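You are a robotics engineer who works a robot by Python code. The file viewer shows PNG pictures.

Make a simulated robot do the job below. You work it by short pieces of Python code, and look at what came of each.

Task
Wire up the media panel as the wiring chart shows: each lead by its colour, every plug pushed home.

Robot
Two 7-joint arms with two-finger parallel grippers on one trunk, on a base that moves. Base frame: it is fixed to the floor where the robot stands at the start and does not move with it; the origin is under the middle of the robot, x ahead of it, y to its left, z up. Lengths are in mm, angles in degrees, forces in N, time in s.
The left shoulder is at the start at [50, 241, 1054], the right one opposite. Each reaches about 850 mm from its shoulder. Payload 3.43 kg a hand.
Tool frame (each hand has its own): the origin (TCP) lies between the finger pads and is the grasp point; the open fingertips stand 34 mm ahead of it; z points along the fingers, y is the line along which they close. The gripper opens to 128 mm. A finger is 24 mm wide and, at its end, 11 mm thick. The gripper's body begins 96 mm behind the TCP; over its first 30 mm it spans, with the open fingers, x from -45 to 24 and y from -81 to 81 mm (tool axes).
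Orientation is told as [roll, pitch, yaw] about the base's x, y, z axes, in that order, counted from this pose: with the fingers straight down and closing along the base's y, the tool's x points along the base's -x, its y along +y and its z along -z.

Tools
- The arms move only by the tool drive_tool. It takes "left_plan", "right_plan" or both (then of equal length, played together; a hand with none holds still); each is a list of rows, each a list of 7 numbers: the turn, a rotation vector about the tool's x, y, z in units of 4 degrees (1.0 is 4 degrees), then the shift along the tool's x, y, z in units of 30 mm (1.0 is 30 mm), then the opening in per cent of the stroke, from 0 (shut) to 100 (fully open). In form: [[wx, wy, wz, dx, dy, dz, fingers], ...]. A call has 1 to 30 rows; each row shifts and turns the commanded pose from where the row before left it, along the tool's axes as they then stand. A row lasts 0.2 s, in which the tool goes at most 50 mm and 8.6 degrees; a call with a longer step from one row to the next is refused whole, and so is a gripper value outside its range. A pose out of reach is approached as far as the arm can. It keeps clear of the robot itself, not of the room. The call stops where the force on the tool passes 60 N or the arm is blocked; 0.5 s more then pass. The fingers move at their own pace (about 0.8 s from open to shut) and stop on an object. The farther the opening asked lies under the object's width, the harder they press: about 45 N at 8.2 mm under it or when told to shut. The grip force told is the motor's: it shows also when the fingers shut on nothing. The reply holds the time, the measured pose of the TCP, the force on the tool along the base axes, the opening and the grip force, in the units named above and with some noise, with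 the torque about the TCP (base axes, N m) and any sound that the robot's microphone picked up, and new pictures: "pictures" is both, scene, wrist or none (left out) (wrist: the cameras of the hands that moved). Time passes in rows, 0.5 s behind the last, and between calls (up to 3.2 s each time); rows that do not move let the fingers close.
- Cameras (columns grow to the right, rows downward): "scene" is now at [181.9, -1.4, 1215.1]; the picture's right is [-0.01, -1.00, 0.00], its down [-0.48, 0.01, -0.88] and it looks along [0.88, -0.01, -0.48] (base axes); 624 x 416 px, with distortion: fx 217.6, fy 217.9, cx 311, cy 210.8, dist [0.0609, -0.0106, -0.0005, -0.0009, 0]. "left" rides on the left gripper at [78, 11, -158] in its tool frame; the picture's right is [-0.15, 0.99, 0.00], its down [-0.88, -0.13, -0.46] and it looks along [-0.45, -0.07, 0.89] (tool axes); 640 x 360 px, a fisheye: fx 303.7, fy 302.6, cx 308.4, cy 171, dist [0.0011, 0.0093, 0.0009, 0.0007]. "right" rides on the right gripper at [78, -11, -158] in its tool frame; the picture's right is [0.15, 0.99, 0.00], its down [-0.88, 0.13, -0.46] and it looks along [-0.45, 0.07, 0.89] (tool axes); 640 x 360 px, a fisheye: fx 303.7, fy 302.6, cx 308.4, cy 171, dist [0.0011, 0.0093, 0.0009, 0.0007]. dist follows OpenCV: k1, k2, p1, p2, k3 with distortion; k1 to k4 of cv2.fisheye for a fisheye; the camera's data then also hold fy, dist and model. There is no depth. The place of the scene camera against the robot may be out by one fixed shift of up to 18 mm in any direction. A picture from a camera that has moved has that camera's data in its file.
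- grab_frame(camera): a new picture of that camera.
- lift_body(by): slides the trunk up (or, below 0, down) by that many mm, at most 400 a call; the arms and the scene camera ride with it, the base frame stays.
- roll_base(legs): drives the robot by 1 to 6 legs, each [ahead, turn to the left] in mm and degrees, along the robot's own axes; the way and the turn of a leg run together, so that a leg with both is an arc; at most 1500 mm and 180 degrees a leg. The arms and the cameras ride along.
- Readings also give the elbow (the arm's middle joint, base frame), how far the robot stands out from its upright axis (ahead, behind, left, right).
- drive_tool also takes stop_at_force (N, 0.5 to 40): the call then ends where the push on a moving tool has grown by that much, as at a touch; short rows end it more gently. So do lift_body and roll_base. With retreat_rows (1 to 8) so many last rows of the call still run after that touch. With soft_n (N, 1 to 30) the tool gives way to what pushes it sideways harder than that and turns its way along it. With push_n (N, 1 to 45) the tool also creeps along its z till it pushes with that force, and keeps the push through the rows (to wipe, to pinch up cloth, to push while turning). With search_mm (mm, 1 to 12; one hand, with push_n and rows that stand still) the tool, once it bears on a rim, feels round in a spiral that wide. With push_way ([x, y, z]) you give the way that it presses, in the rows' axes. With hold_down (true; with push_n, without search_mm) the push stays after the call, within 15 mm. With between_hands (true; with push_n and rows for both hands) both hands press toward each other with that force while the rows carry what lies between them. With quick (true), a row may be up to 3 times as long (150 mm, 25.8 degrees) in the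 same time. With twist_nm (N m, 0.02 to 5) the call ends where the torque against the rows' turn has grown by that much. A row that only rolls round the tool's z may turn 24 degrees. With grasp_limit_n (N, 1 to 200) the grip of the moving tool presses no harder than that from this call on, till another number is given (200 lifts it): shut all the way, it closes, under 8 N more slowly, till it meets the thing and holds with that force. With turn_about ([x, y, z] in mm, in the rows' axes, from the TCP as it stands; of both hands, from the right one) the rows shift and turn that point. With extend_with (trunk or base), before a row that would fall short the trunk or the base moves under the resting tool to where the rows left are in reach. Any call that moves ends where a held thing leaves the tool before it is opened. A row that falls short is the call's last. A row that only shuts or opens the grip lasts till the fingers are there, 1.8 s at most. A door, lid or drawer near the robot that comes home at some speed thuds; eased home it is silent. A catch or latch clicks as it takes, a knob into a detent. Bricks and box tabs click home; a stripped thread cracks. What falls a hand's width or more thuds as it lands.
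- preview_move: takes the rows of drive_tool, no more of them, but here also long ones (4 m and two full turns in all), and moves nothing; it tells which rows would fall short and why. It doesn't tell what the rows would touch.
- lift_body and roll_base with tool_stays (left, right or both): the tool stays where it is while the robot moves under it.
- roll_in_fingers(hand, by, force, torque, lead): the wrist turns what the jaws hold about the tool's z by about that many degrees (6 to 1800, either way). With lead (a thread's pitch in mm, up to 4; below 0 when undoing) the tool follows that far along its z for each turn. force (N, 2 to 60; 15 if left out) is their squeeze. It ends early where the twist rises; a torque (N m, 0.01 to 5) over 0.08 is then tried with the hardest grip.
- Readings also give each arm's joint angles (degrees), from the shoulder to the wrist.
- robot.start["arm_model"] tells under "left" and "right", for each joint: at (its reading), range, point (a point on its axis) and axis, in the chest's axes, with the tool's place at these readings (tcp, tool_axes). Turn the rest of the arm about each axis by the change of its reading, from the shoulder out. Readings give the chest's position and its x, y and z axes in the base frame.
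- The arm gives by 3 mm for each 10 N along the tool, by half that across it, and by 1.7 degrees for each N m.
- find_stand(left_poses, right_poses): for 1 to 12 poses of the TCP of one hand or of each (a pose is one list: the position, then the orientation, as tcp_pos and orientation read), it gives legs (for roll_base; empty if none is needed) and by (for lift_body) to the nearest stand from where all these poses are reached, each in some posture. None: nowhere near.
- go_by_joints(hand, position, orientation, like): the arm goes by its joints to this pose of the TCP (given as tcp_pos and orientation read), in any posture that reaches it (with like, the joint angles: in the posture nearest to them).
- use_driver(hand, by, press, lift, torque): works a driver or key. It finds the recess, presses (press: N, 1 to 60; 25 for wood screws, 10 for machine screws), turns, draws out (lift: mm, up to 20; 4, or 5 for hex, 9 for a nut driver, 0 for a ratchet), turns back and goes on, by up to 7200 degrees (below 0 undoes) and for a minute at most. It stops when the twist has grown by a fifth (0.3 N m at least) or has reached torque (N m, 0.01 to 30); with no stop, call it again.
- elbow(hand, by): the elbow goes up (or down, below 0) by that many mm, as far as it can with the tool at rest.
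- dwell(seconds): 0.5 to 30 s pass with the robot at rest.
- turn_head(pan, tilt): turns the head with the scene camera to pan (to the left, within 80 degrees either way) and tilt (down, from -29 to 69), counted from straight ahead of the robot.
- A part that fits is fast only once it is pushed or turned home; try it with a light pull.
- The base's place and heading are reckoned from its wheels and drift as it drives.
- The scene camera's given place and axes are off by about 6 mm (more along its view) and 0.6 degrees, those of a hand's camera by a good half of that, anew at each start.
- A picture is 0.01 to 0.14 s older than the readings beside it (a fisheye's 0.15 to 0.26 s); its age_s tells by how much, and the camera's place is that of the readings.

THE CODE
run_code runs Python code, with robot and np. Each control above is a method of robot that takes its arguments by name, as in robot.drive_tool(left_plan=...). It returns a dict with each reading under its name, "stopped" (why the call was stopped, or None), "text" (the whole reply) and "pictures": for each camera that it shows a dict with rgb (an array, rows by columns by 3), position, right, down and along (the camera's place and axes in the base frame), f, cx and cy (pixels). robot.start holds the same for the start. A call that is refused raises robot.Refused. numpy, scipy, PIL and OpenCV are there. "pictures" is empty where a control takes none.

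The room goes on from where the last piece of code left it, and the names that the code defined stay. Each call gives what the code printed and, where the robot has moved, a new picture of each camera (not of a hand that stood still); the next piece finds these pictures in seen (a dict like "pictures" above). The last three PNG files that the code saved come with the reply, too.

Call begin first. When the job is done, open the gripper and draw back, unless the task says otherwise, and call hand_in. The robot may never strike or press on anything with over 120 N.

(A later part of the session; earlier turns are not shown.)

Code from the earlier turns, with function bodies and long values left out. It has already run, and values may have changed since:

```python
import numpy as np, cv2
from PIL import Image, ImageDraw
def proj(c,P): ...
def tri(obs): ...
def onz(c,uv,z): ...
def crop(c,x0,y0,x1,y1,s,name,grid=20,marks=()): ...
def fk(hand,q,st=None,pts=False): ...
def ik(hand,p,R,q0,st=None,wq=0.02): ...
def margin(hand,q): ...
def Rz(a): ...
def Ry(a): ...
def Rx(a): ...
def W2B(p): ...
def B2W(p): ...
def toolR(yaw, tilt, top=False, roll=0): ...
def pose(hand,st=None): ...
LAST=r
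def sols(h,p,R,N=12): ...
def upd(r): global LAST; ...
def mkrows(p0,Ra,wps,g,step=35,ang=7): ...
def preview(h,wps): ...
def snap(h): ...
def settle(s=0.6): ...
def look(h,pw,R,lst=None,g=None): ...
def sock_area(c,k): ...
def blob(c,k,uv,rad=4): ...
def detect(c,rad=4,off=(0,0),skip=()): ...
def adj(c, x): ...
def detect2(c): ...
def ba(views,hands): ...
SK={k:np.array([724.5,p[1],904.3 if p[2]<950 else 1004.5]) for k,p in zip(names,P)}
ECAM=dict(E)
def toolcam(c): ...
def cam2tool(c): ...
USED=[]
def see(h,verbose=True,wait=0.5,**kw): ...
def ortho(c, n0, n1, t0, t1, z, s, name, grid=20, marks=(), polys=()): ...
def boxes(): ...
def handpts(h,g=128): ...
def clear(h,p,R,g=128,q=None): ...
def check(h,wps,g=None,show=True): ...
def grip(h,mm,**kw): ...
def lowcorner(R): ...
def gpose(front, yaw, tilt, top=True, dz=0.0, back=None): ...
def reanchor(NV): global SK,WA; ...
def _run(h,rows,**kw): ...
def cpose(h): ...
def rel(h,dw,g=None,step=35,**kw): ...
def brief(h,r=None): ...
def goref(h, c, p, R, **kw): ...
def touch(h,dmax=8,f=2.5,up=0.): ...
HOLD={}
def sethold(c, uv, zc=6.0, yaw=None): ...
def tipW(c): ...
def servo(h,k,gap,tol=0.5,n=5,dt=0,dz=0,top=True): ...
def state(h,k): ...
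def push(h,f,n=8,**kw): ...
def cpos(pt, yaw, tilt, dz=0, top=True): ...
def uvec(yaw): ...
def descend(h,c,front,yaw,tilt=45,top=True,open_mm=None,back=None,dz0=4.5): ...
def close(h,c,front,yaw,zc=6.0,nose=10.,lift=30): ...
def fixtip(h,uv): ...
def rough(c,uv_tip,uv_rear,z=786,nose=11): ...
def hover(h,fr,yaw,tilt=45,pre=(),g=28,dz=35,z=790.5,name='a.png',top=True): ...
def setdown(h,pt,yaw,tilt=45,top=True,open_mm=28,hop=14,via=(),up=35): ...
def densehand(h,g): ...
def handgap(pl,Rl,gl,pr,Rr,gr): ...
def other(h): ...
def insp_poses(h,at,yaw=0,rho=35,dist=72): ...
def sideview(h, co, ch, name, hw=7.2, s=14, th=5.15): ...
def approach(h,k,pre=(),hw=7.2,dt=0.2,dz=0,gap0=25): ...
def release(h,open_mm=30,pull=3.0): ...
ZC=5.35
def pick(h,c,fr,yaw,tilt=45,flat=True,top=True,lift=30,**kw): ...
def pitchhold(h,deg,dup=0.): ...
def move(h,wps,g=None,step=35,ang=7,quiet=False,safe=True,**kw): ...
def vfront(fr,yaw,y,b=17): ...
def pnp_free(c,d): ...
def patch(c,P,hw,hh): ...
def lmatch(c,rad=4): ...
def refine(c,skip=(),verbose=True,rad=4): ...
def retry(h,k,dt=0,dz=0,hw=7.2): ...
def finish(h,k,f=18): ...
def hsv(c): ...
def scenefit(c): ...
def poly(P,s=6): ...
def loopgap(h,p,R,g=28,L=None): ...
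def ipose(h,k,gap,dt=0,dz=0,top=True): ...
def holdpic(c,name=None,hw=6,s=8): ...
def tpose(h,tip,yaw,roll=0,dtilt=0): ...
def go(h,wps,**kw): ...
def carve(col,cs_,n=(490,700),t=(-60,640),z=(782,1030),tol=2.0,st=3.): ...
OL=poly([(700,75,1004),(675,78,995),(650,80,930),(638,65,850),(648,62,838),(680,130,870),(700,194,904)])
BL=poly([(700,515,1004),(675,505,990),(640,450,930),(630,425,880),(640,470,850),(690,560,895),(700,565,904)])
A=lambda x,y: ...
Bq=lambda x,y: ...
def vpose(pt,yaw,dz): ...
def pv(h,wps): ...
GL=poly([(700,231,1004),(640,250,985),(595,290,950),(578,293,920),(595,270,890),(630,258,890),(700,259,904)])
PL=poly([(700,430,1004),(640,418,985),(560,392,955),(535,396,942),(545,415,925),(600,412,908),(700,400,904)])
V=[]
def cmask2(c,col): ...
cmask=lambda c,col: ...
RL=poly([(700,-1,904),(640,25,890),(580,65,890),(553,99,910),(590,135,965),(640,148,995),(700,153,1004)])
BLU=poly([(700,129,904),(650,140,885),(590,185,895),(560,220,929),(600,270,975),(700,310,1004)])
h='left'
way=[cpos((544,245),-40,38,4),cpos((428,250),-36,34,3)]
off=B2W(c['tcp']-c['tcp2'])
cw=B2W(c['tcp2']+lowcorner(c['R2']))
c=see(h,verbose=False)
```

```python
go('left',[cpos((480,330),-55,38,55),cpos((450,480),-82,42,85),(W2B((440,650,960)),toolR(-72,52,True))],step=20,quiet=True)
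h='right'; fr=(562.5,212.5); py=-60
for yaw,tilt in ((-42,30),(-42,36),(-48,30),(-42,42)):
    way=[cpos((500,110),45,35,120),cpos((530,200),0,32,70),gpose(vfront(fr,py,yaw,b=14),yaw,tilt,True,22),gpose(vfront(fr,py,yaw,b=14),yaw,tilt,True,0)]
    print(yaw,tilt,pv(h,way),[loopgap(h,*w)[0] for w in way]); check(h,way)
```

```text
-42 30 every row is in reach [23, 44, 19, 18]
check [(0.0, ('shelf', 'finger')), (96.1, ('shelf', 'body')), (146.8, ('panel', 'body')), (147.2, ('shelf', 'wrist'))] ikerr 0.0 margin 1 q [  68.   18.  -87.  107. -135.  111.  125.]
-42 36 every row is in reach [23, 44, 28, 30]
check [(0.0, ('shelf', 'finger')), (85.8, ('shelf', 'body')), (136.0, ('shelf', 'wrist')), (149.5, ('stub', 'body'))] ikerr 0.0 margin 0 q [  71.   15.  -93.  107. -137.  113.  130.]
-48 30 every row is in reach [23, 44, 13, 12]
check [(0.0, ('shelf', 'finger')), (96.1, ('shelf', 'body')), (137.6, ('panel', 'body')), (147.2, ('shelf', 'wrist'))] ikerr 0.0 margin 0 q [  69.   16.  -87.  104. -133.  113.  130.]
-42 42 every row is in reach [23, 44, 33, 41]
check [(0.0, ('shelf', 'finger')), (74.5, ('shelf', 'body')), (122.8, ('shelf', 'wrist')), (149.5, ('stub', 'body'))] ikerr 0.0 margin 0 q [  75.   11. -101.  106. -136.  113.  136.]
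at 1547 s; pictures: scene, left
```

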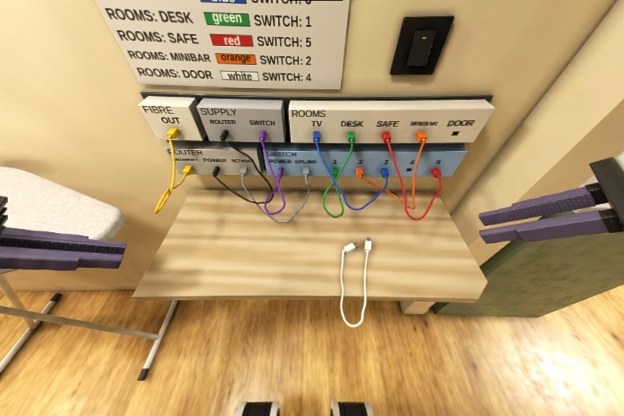

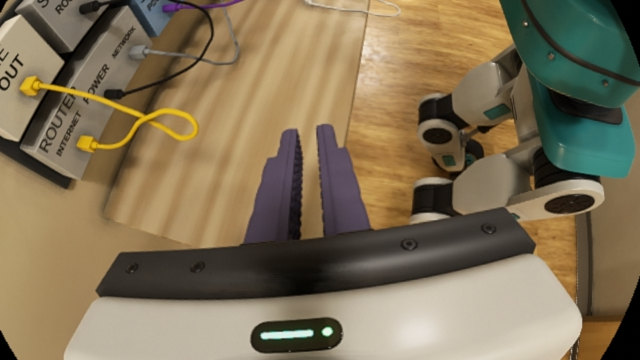

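```python
vf=vfront(fr,py,-42,b=14); grip(h,30)
way=[cpos((490,110),45,35,110),cpos((525,200),0,32,65),gpose(vf,-42,36,True,22)]
go(h,way,step=18,quiet=True); brief(h); c=see(h)
ortho(c,520,595,160,260,790.7,8,'a.png',grid=10,marks=[fr])
```

```text
right W[540.3 236.  837.5] F[ 0.9  0.1 -0.5] w29.6 g0.1 q[  83   14 -102  109 -125  107  137] elb[ 453.   36. 1084.]
pic 427 marks 0 res 0.00 x [0. 0. 0. 0. 0. 0.] tcpW [540.42 233.96 837.  ]
at 1552 s; pictures: scene, right, a.png
```

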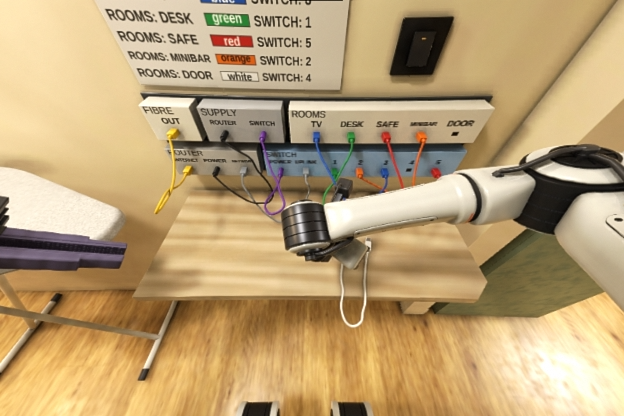

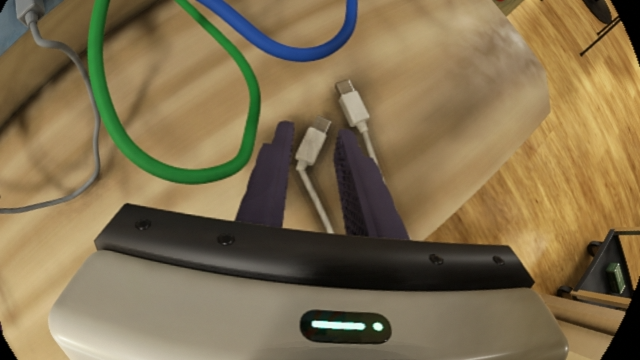

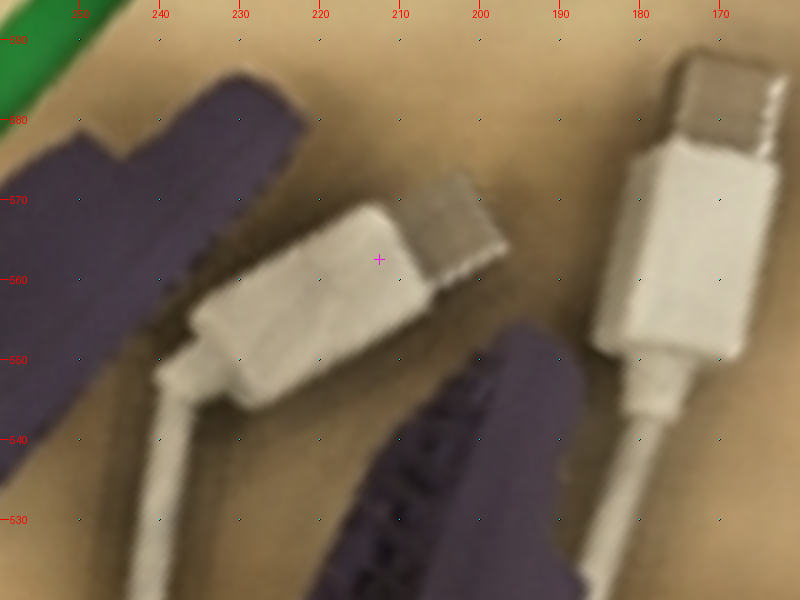

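```python
fr=(563.8,209.5); vf=vfront(fr,-60,-44,b=14)
c2=pick(h,c,vf,-44,36,lift=10,back=24.5)
way=[cpos((540,240),-5,36,10),cpos((525,250),40,36,12),cpos((490,240),72,36,12),cpos((462,215),88,36,8)]
print([loopgap(h,*w,g=14)[0] for w in way]); go(h,way,step=7,ang=4,quiet=True); brief(h)
cs=adj(snap('scene'),ECAM['scene']); c=see(h,verbose=False); ortho(c,430,620,90,280,790.7,4.5,'b.png',grid=20)
```

```text
touch True corner [549.47 232.04 779.96] F [ 0.09 -0.29  0.2 ]
corner [548.07 229.63 780.  ] front ahead 25.8 left 0.3 0
right W[542.2 239.3 814.6] F[-0.  -0.9  0. ] w13.8 g44.5 q[  85   11 -108  106 -123  102  141] elb[ 454.   49. 1094.]
width 13.8 F [-0.01 -0.32 -0.5 ]
[70, 53, 25, 20]
right W[461.7 204.3 822. ] F[ 0.7 -0.2  0.1] w13.8 g45.6 q[  96   61 -121  122  -78   35  -41] elb[ 318. -170. 1135.]
at 1567 s; pictures: scene, right, a.png, b.png
```

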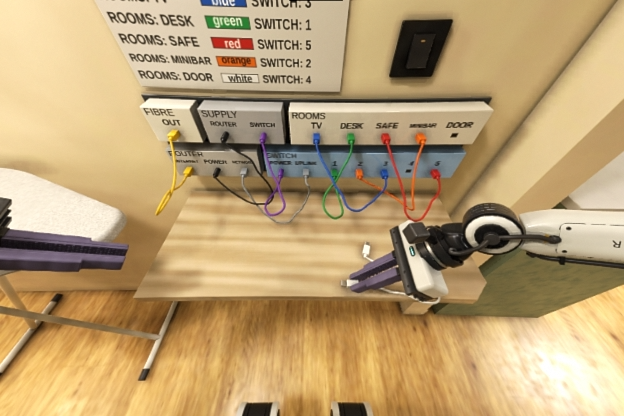

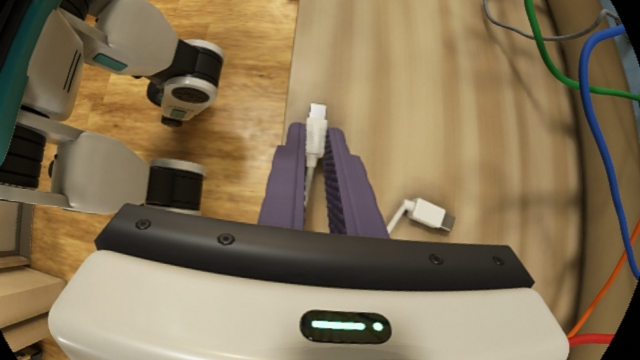

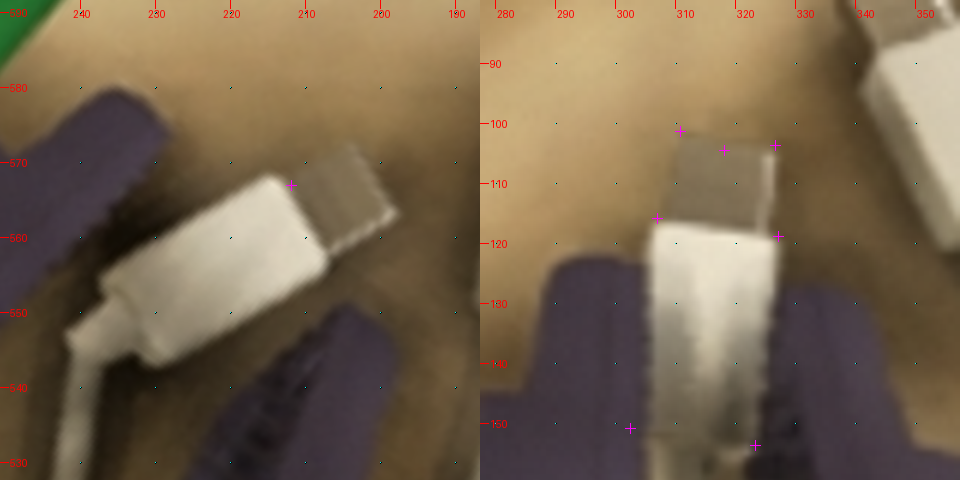

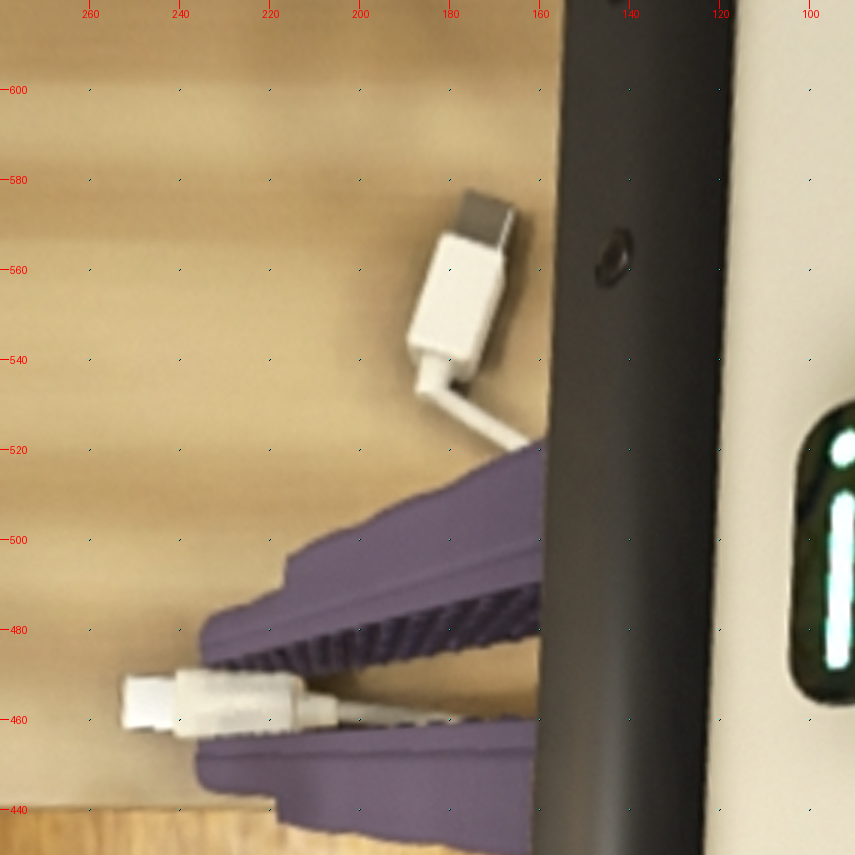

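```python
rel(h,(0,0,-3),step=3); touch(h,dmax=8); c=see(h,verbose=False); tp,u=tipW(c); f_=tp-12*u; print(f_)
h='left'; way=[cpos((440,480),-88,52,80),cpos((452,330),-90,58,40),cpos((f_[0],f_[1]+14),-92,58,16)]
print([round(handgap(*w,22,*pose('right'),14)) for w in way],[loopgap(h,*w)[0] for w in way]); grip(h,22)
for yaw,tilt in ((0,42),(5,42),(0,36)): print(yaw,tilt,round(handgap(*cpos((f_[0],f_[1]+10),-92,58,0),11,*gpose((566,175),yaw,tilt,True,0),28)),loopgap('right',*gpose((566,175),yaw,tilt,True,22))[0])
go(h,way,step=15,quiet=True); brief(h); c=see(h); cw=B2W(c['tcp2']+lowcorner(c['R2'])); print(cw)
ortho(c,430,490,205,275,790.7,10,'a.png',grid=10,marks=[cw])
```

```text
touch True corner [461.6  214.94 778.89] F [0.11 0.66 0.1 ]
[463.21 239.93 785.62]
[246, 95, 20] [105, 15, 20]
0 42 37 69
5 42 45 63
0 36 46 59
left W[464.7 275.3 823.7] F[-0.2 -0.3 -1.5] w21.8 g0.1 q[  83   35 -117  110  -52   11  -61] elb[ 414.  739. 1089.]
pic 434 marks 1 res 0.02 x [-0.05 -0.28 -0.28  0.04 -0.03  0.02] tcpW [465.72 274.99 824.3 ]
[465.04 252.48 796.14]
at 1577 s; pictures: scene, right, left, a.png
```

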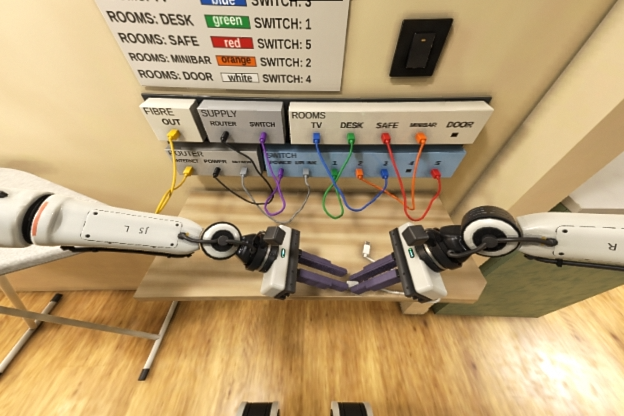

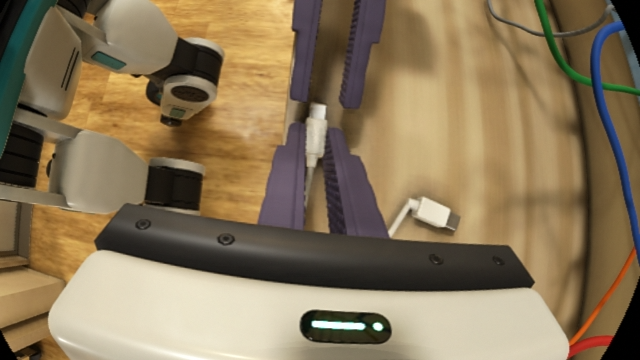

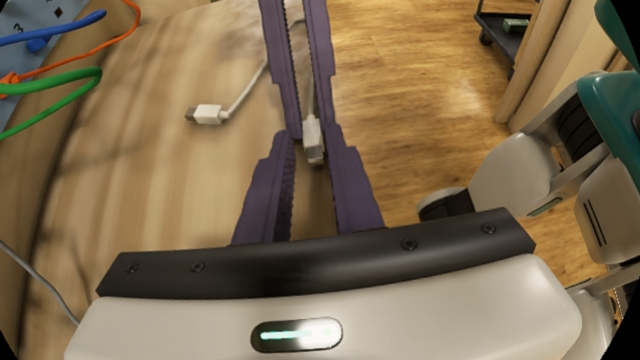

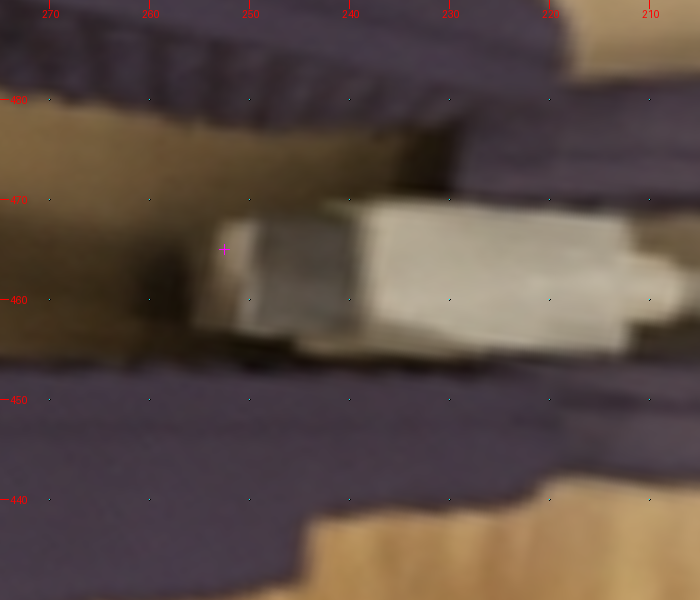

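```python
rel(h,(462.4-cw[0],247.8-cw[1],-10),step=4); touch(h,dmax=10); c=see(h,verbose=False); cw=B2W(c['tcp2']+lowcorner(c['R2'])); print(cw)
rel(h,(0,0,0.4)); grip(h,0,grasp_limit_n=28); brief(h); c=see(h,verbose=False)
I1=ortho(c,430,490,205,275,790.7,8,None,grid=10,marks=[cw])
h='right'; grip(h,28,grasp_limit_n=200); rel(h,(0,-18,24),step=8)
fr=(566,175); py=-17; way=[cpos((500,170),50,40,35),gpose(vfront(fr,py,-2,b=14),-2,42,True,22)]
print([round(handgap(*pose('left'),11,*w,28)) for w in way],[loopgap(h,*w)[0] for w in way]); check(h,way)
go(h,way,step=12,quiet=True); c=see(h)
I2=ortho(c,510,590,135,215,790.7,6,None,grid=10,marks=[fr]); Image.fromarray(np.hstack([I1,I2])).save('a.png')
```

```text
touch True corner [459.24 248.42 780.35] F [0.95 0.3  0.6 ]
[458.86 248.3  779.21]
left W[463.4 271.  808.7] F[3.  0.  0.5] w10.7 g24.1 q[  80   34 -117  109  -53   10  -62] elb[ 412.  731. 1077.]
[48, 49] [45, 70]
check [(22.0, ('shelf', 'finger')), (96.5, ('shelf', 'body')), (146.7, ('shelf', 'wrist')), (170.4, ('panel', 'finger'))] ikerr 0.0 margin 4 q [  73.   45. -101.  135. -157.   88.   99.]
pic 437 marks 0 res 0.00 x [0. 0. 0. 0. 0. 0.] tcpW [531.37 177.34 835.9 ]
at 1589 s; pictures: scene, right, left, a.png
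```

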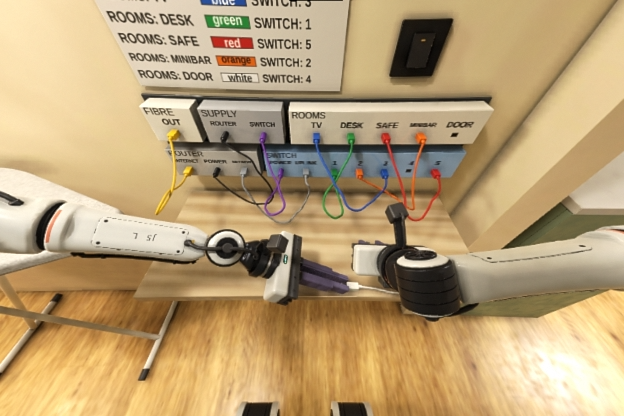

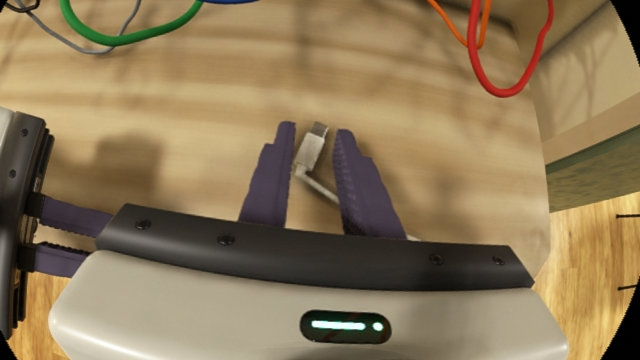

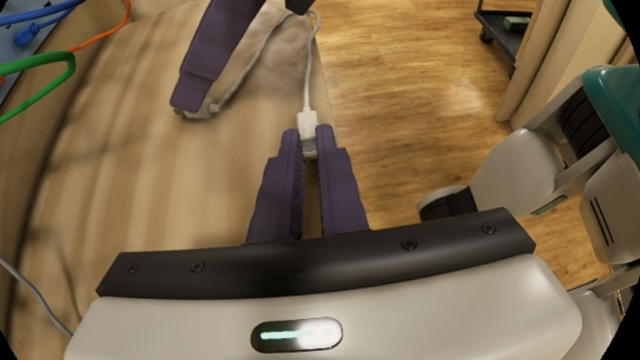

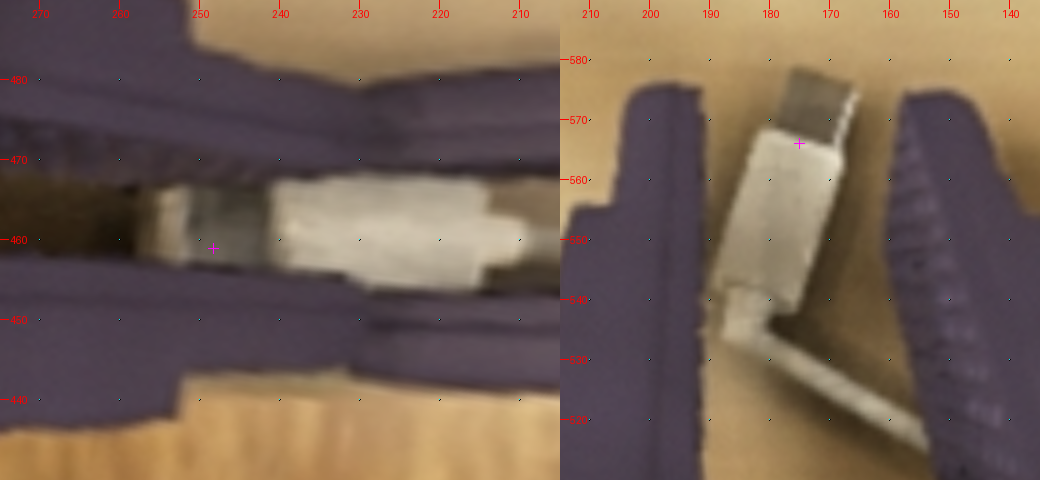

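```python
fr=(566.8,174.7); vf=vfront(fr,-18,-4,b=14)
c2=pick(h,c,vf,-4,41,lift=22,back=21.5)
```

```text
touch True corner [545.62 180.51 780.27] F [0.07 0.44 1.  ]
corner [544.66 179.94 779.3 ] front ahead 22.9 left -0.3 0
right W[531.8 181.4 814.2] F[0.2 0.2 0.3] w13.5 g45.4 q[  74   41 -106  132 -157   88  104] elb[ 386. -100. 1062.]
width 13.5 F [ 0.34 -0.73 -0.2 ]
at 1597 s; pictures: scene, right, a.png
```

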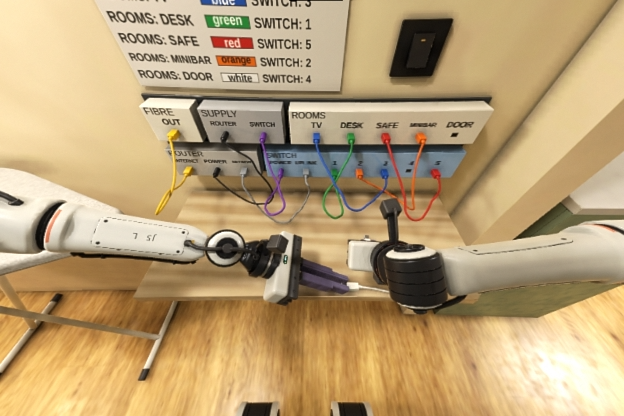

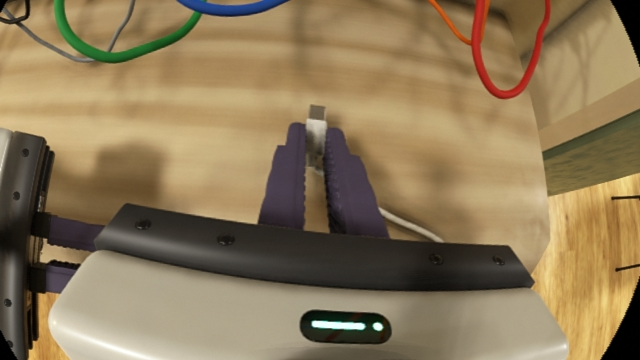

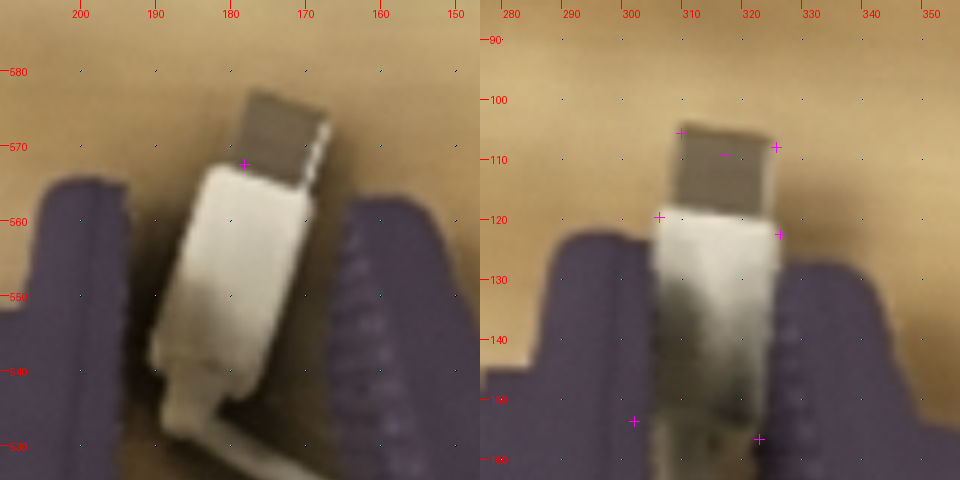

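```python
HOLD[h]['tip']=HOLD[h]['tip']+1.2*HOLD[h]['u']
rel('left',(0,0,8),step=4)
way=[tpose(h,(550,120,825),25),tpose(h,(535,50,870),42),tpose(h,(540,30,940),40)]
print([loopgap(h,*w,g=14)[0] for w in way]); check(h,way); go(h,way,step=10,ang=5,quiet=True)
w=cpos((470,165),-92,58,30); print(loopgap('left',*w,g=11),handgap(*w,11,*pose('right'),14)); go('left',[w],step=8,quiet=True); brief('left')
way=[tpose(h,(610,32,945),15),tpose(h,(668,38,932),0),ipose(h,'s4',32,dt=-24,dz=8)]
print([loopgap(h,*w,g=14) for w in way+[ipose(h,'s4',25),ipose(h,'s4',-12)]],[round(handgap(*pose('left'),11,*w,14)) for w in way]); check(h,way+[ipose(h,'s4',-12)])
go(h,way,step=8,ang=4); c=see(h); cl=see('left',verbose=False)
Image.fromarray(c['rgb']).resize((1280,720),Image.LANCZOS).save('a.png')
```

```text
[56, 62, 86]
check [(31.5, ('shelf', 'finger')), (108.8, ('shelf', 'body')), (132.8, ('stub', 'body')), (160.3, ('shelf', 'wrist'))] ikerr 0.0 margin 3 q [ 97. 102. -92. 128. -78.  55. -17.]
(7, array([   0.,    0., -236.]), array([535., 396., 942.])) 167.37772096028652
left W[472.4 185.5 838.4] F[ 0.8 -0.7 -1.5] w10.7 g24.3 q[  89   17 -120  103  -49    4  -51] elb[ 450.  647. 1114.]
[(56, array([-12., -18.,  34.]), array([577.,  69., 892.])), (24, array([ 12., -18.,  34.]), array([654.,  80., 941.])), (14, array([-12.,  18.,  34.]), array([660.,  16., 895.])), (8, array([-12.,  -7.,   8.]), array([648.,  78., 919.])), (8, array([ 12.,  -7., -44.]), array([667.,  79., 973.]))] [176, 146, 146]
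check [(5.7, ('panel', 'finger')), (46.2, ('wall', 'finger')), (69.8, ('panel', 'cam')), (80.7, ('sw', 'cam'))] ikerr 0.0 margin 13 q [  91.   58.  -94.  110. -126.   64.   61.]
right W[643.6  40.4 942. ] F[ 1.4  0.6 -0.7] w13.5 g44.6 q[  88   66  -93  119 -128   64   62] elb[ 290. -184. 1140.]
   err 1.7 mm 0.3 deg
pic 441 marks 4 res 0.33 x [-0.03  0.11  0.78  0.02 -0.01  0.07] tcpW [643.86  38.35 941.06]
at 1612 s; pictures: scene, right, left, a.png
```

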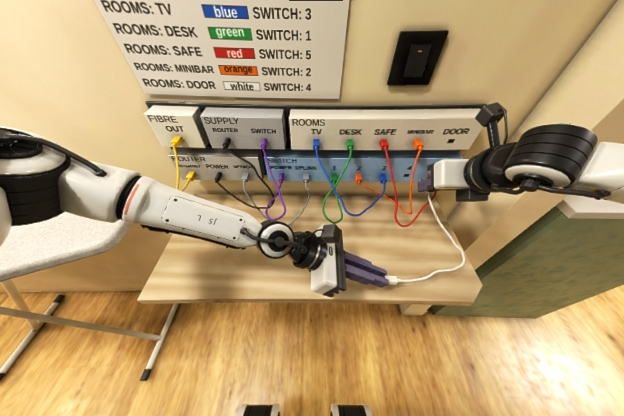

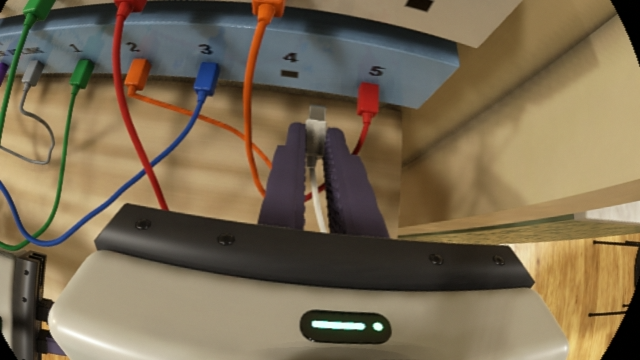

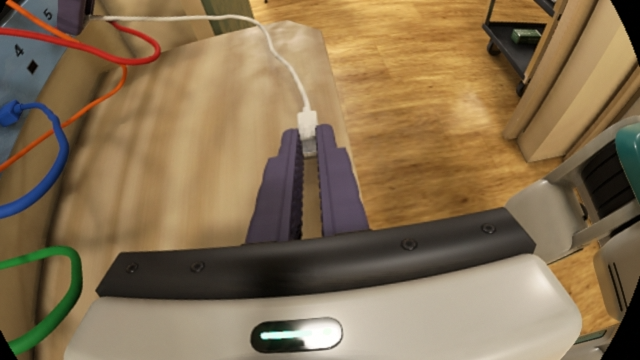

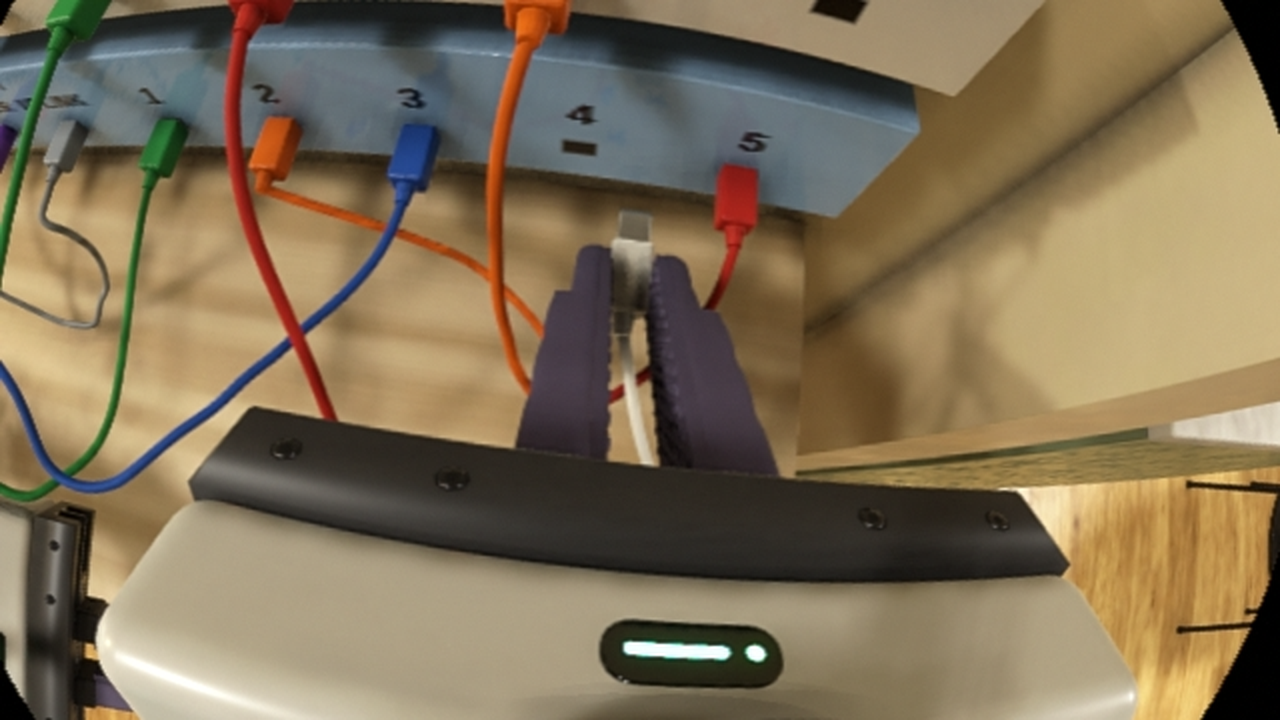

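```python
goref(h,c,*ipose(h,'s4',13,dt=-22,dz=1),step=6,quiet=True)
r=rel(h,(0,22,0),step=2.5,stop_at_force=4); brief(h); c=state(h,'s4')
Image.fromarray(c['rgb']).resize((1280,720),Image.LANCZOS).save('a.png')
```

```text
right W[662.9  63.1 933.6] F[ 0.3 -0.1 -0.4] w13.5 g45.1 q[  88   60  -92  115 -128   65   63] elb[ 322. -171. 1125.]
nose - socket [-11.51  -0.25   0.58] 5 F [-0.1  -0.35  0.4 ]
at 1616 s; pictures: scene, right, a.png
```

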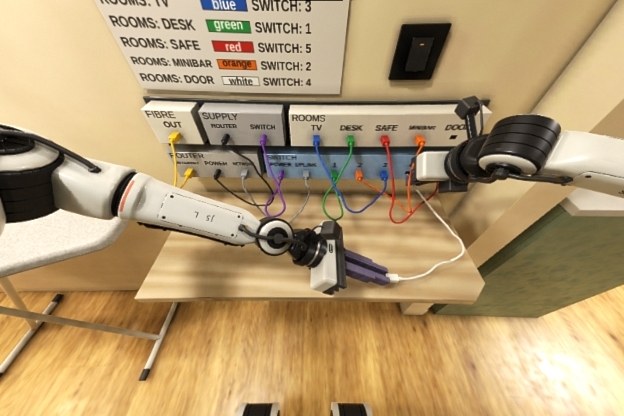

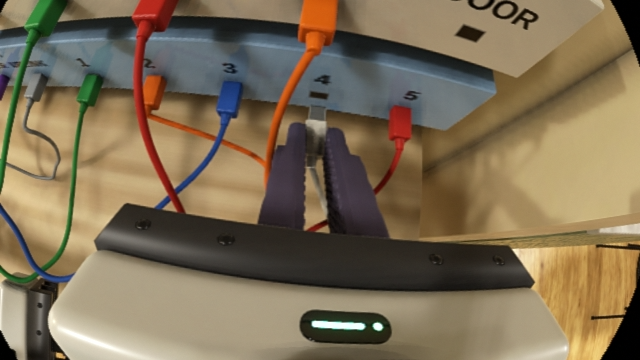

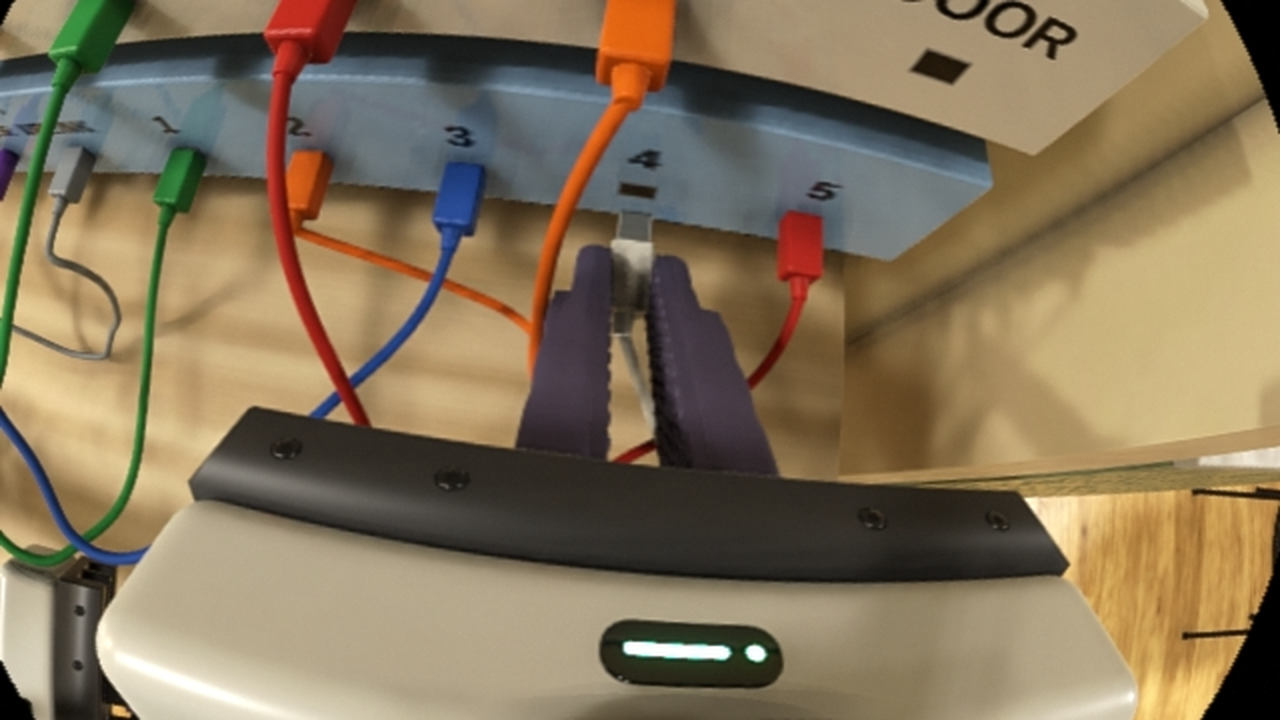

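```python
c=servo(h,'s4',3.5,dt=0); I1=holdpic(c,s=6,hw=7.2)
r=rel(h,(16,0,0),step=0.75,stop_at_force=6); brief(h)
c=state(h,'s4'); I2=holdpic(c,s=6,hw=7.2); Image.fromarray(np.hstack([I1,I2])[:420]).save('a.png')
```

```text
servo 5 err [ 8.03  0.45 -0.56] yaw -0.0 pitch -0.3 roll 0.0
servo 4 err [ 0.67  0.78 -0.38] yaw 0.1 pitch 0.3 roll -0.3
servo 5 err [-0.4  -0.13  0.95] yaw 0.1 pitch 0.2 roll -0.1
servo 5 err [-0.05 -0.91 -0.79] yaw 0.0 pitch 0.1 roll -0.1
servo 5 err [0.76 0.19 0.35] yaw 0.1 pitch 0.2 roll -0.1
right W[680.7  64.7 931.1] F[-0.7 -0.8  2. ] w13.5 g44.8 q[  89   58  -91  111 -127   65   61] elb[ 330. -163. 1118.] | stopped in row 19 (right hand): the force on the tool changed by as much as was asked; the commanded pose now lies on the row's line, as far along as the tool got
nose - socket [ 6.09 -0.13 -0.75] 2 F [ 0.67 -1.47  1.9 ]
at 1627 s; pictures: scene, right, a.png
```

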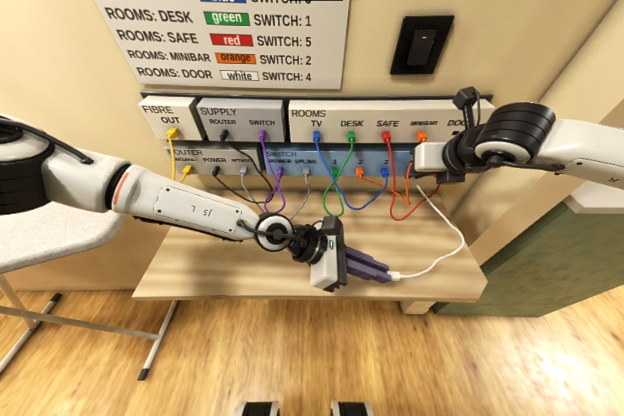

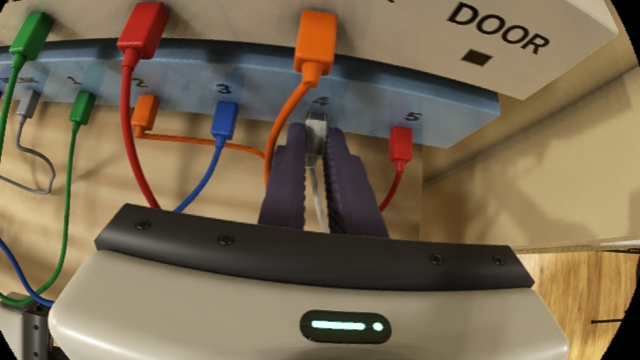

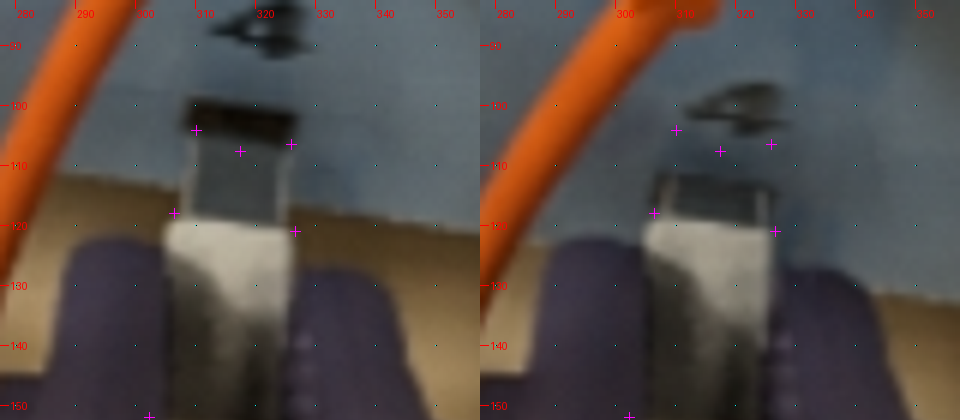

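```python
r=push(h,18,n=10); c=state(h,'s4'); d=tipW(c)[0]-SK['s4']
if 'snap' in r['text'] and d[0]>9:
    release(h,open_mm=21); USED.append('s4'); k='s4'
    r=rel(h,(-16,0,22),step=3,stop_at_force=3); brief(h); c=see(h,verbose=False)
    uv=proj(c,W2B(SK[k])); crop(c,uv[0]-45,uv[1]-30,uv[0]+45,uv[1]+50,4,'b.png',grid=0,marks=proj(c,[W2B(SK[k]+[-a,b*7.2,5.3]) for a in (0,25.5) for b in (-1,1)]))
    if not r['stopped']:
        r=rel(h,(0,-35,8),step=4,stop_at_force=3); brief(h)
```

```text
right W[687.3  63.6 932.5] F[-17.   -1.9   4.2] w13.5 g45.5 q[  89   57  -91  109 -125   65   60] elb[ 335. -161. 1122.] | heard: snap
nose - socket [11.92  0.11 -0.79] 3 F [-17.04  -1.16   5.1 ]
pull [4.13 0.88 1.7 ] moved [-1.56  0.98 -1.3 ] []
re-push [-10.71  -0.96   3.4 ]
right W[687.1  64.3 930. ] F[ 0.5 -1.4  0. ] w21.1 g0.1 q[  88   58  -90  110 -126   65   61] elb[ 334. -159. 1118.]
right W[672.7  63.9 952.4] F[-0.1  0.1 -0.8] w21.1 g0.0 q[  90   59  -89  113 -124   68   60] elb[ 324. -167. 1128.]
right W[671.4  28.5 960.6] F[-0.5 -1.  -0.6] w21.1 g0.0 q[  90   64  -87  112 -121   66   54] elb[ 301. -179. 1126.]
at 1641 s; pictures: scene, right, b.png
```

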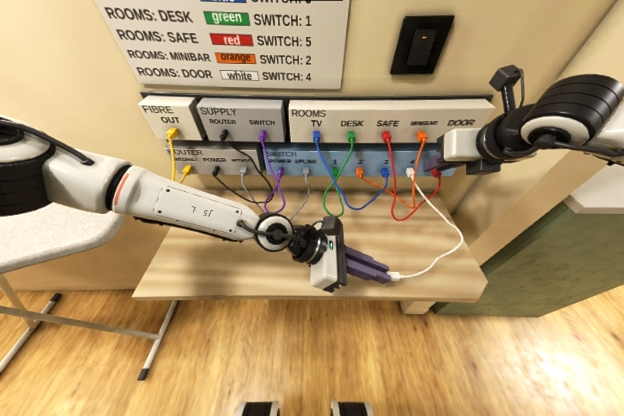

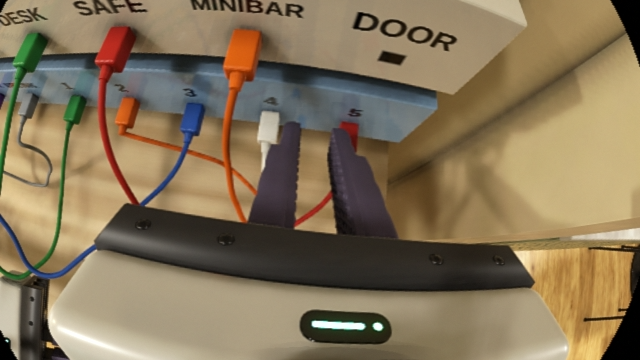

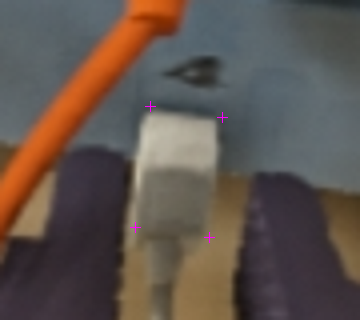

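```python
r=rel(h,(-35,-15,45),step=8,stop_at_force=4); brief(h)
way=[cpos((540,0),35,42,200),cpos((465,30),80,44,140)]
print([loopgap(h,*w)[0] for w in way],[round(handgap(*pose('left'),11,*w,30)) for w in way]); go(h,way,step=15,quiet=True)
go('left',[cpos((462,175),-92,58,6)],step=6,quiet=True); touch('left',dmax=10); cl=see('left',verbose=False); cw=B2W(cl['tcp2']+lowcorner(cl['R2'])); print(cw)
I1=ortho(cl,432,492,125,195,790.7,8,None,grid=10,marks=[cw])
fr=(cw[0]-0.5,cw[1]-10); grip(h,26)
way=[cpos((458,100),86,45,70),gpose(fr,88,45,True,20,back=30)]
print([loopgap(h,*w)[0] for w in way],[round(handgap(*pose('left'),11,*w,26)) for w in way])
go(h,way,step=12,quiet=True); brief(h); c=see(h)
I2=ortho(c,432,492,125,195,790.7,8,None,grid=10,marks=[fr]); Image.fromarray(np.hstack([I1,I2])).save('a.png')
```

```text
right W[ 636.2   15.4 1007. ] F[ 0.2  0.2 -0.3] w21.1 g0.0 q[  94   70  -83  119 -115   72   52] elb[ 271. -193. 1138.]
[108, 87] [202, 147]
touch True corner [463.45 173.73 779.91] F [-0.16  0.16  0.6 ]
[462.63 175.35 779.32]
[66, 34] [79, 19]
right W[458.5 121.4 831.1] F[-0.6  0.6 -0.4] w25.7 g0.1 q[ 73  80 -96 117 -58  48 -73] elb[ 223. -211. 1096.]
pic 453 marks 0 res 0.00 x [0. 0. 0. 0. 0. 0.] tcpW [458.29 120.48 832.61]
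at 1657 s; pictures: scene, right, left, a.png
```

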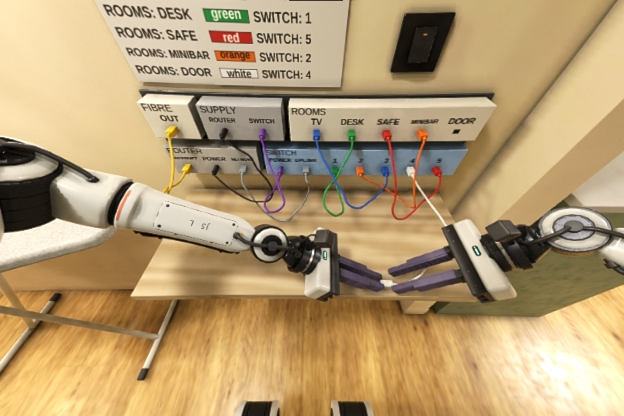

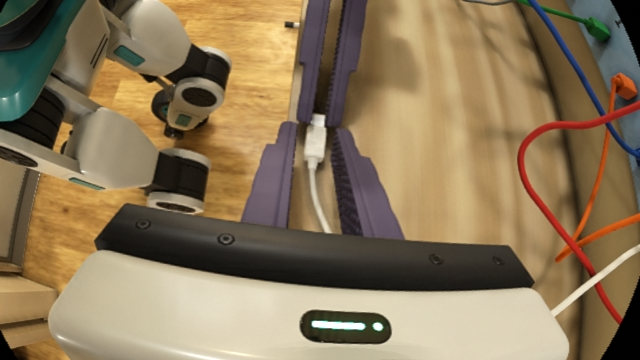

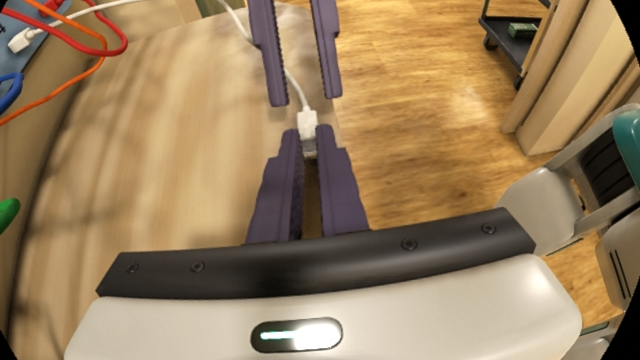

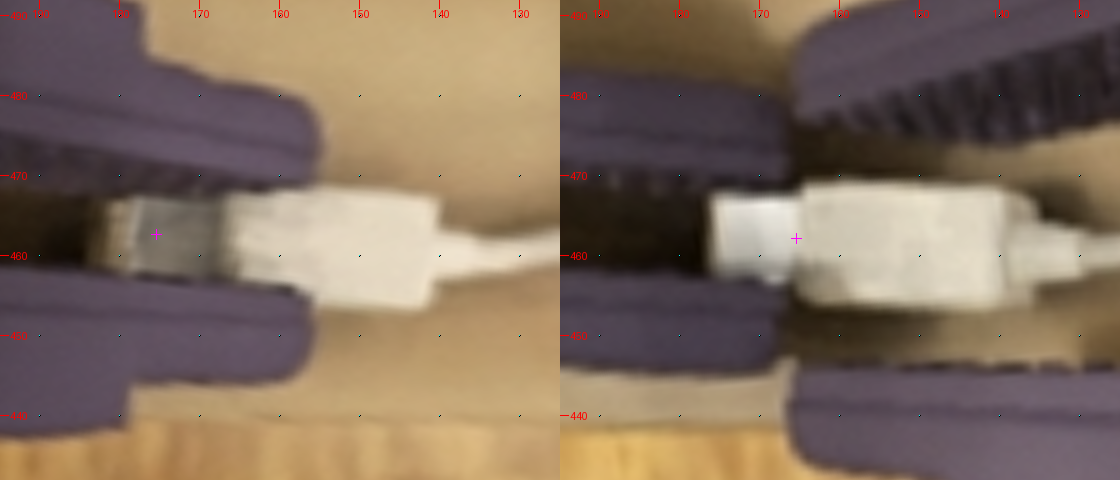

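```python
fr=(461.7,164.8)
c=descend(h,c,fr,88,45,back=22.5)
I1=ortho(c,430,494,122,186,790.7,7.5,None,grid=10,marks=[fr])
c2=close(h,c,fr,88,zc=ZC,nose=12,lift=0)
grip('left',22,grasp_limit_n=200); rel('left',(-8,30,12),step=8); brief('left')
rel(h,(0,0,20),step=8); c2=see(h,verbose=False); brief(h)
I2=holdpic(c2,s=6,hw=7.2).crop((0,0,480,480)); Image.fromarray(np.hstack([I1,I2])).save('a.png')
```

```text
touch True corner [463.99 139.11 779.98] F [-0.37  0.83  0.5 ]
corner [463.69 140.62 779.93] front ahead 24.1 left 2.8 0
right W[463.3 123.5 812.4] F[-1.3  0.1  0.9] w13.7 g44.3 q[ 71  77 -96 114 -57  46 -75] elb[ 230. -207. 1089.]
width 13.7 F [-0.99  1.16  0.1 ]
left W[456.2 226.6 820. ] F[0.1 0.  0.8] w21.6 g0.0 q[  88   24 -121  109  -52    4  -53] elb[ 439.  686. 1099.]
right W[463.1 124.5 834.4] F[ 1.3 -0.4 -0.7] w13.7 g44.8 q[ 73  78 -95 116 -57  49 -73] elb[ 229. -210. 1094.]
at 1666 s; pictures: scene, right, left, a.png
```

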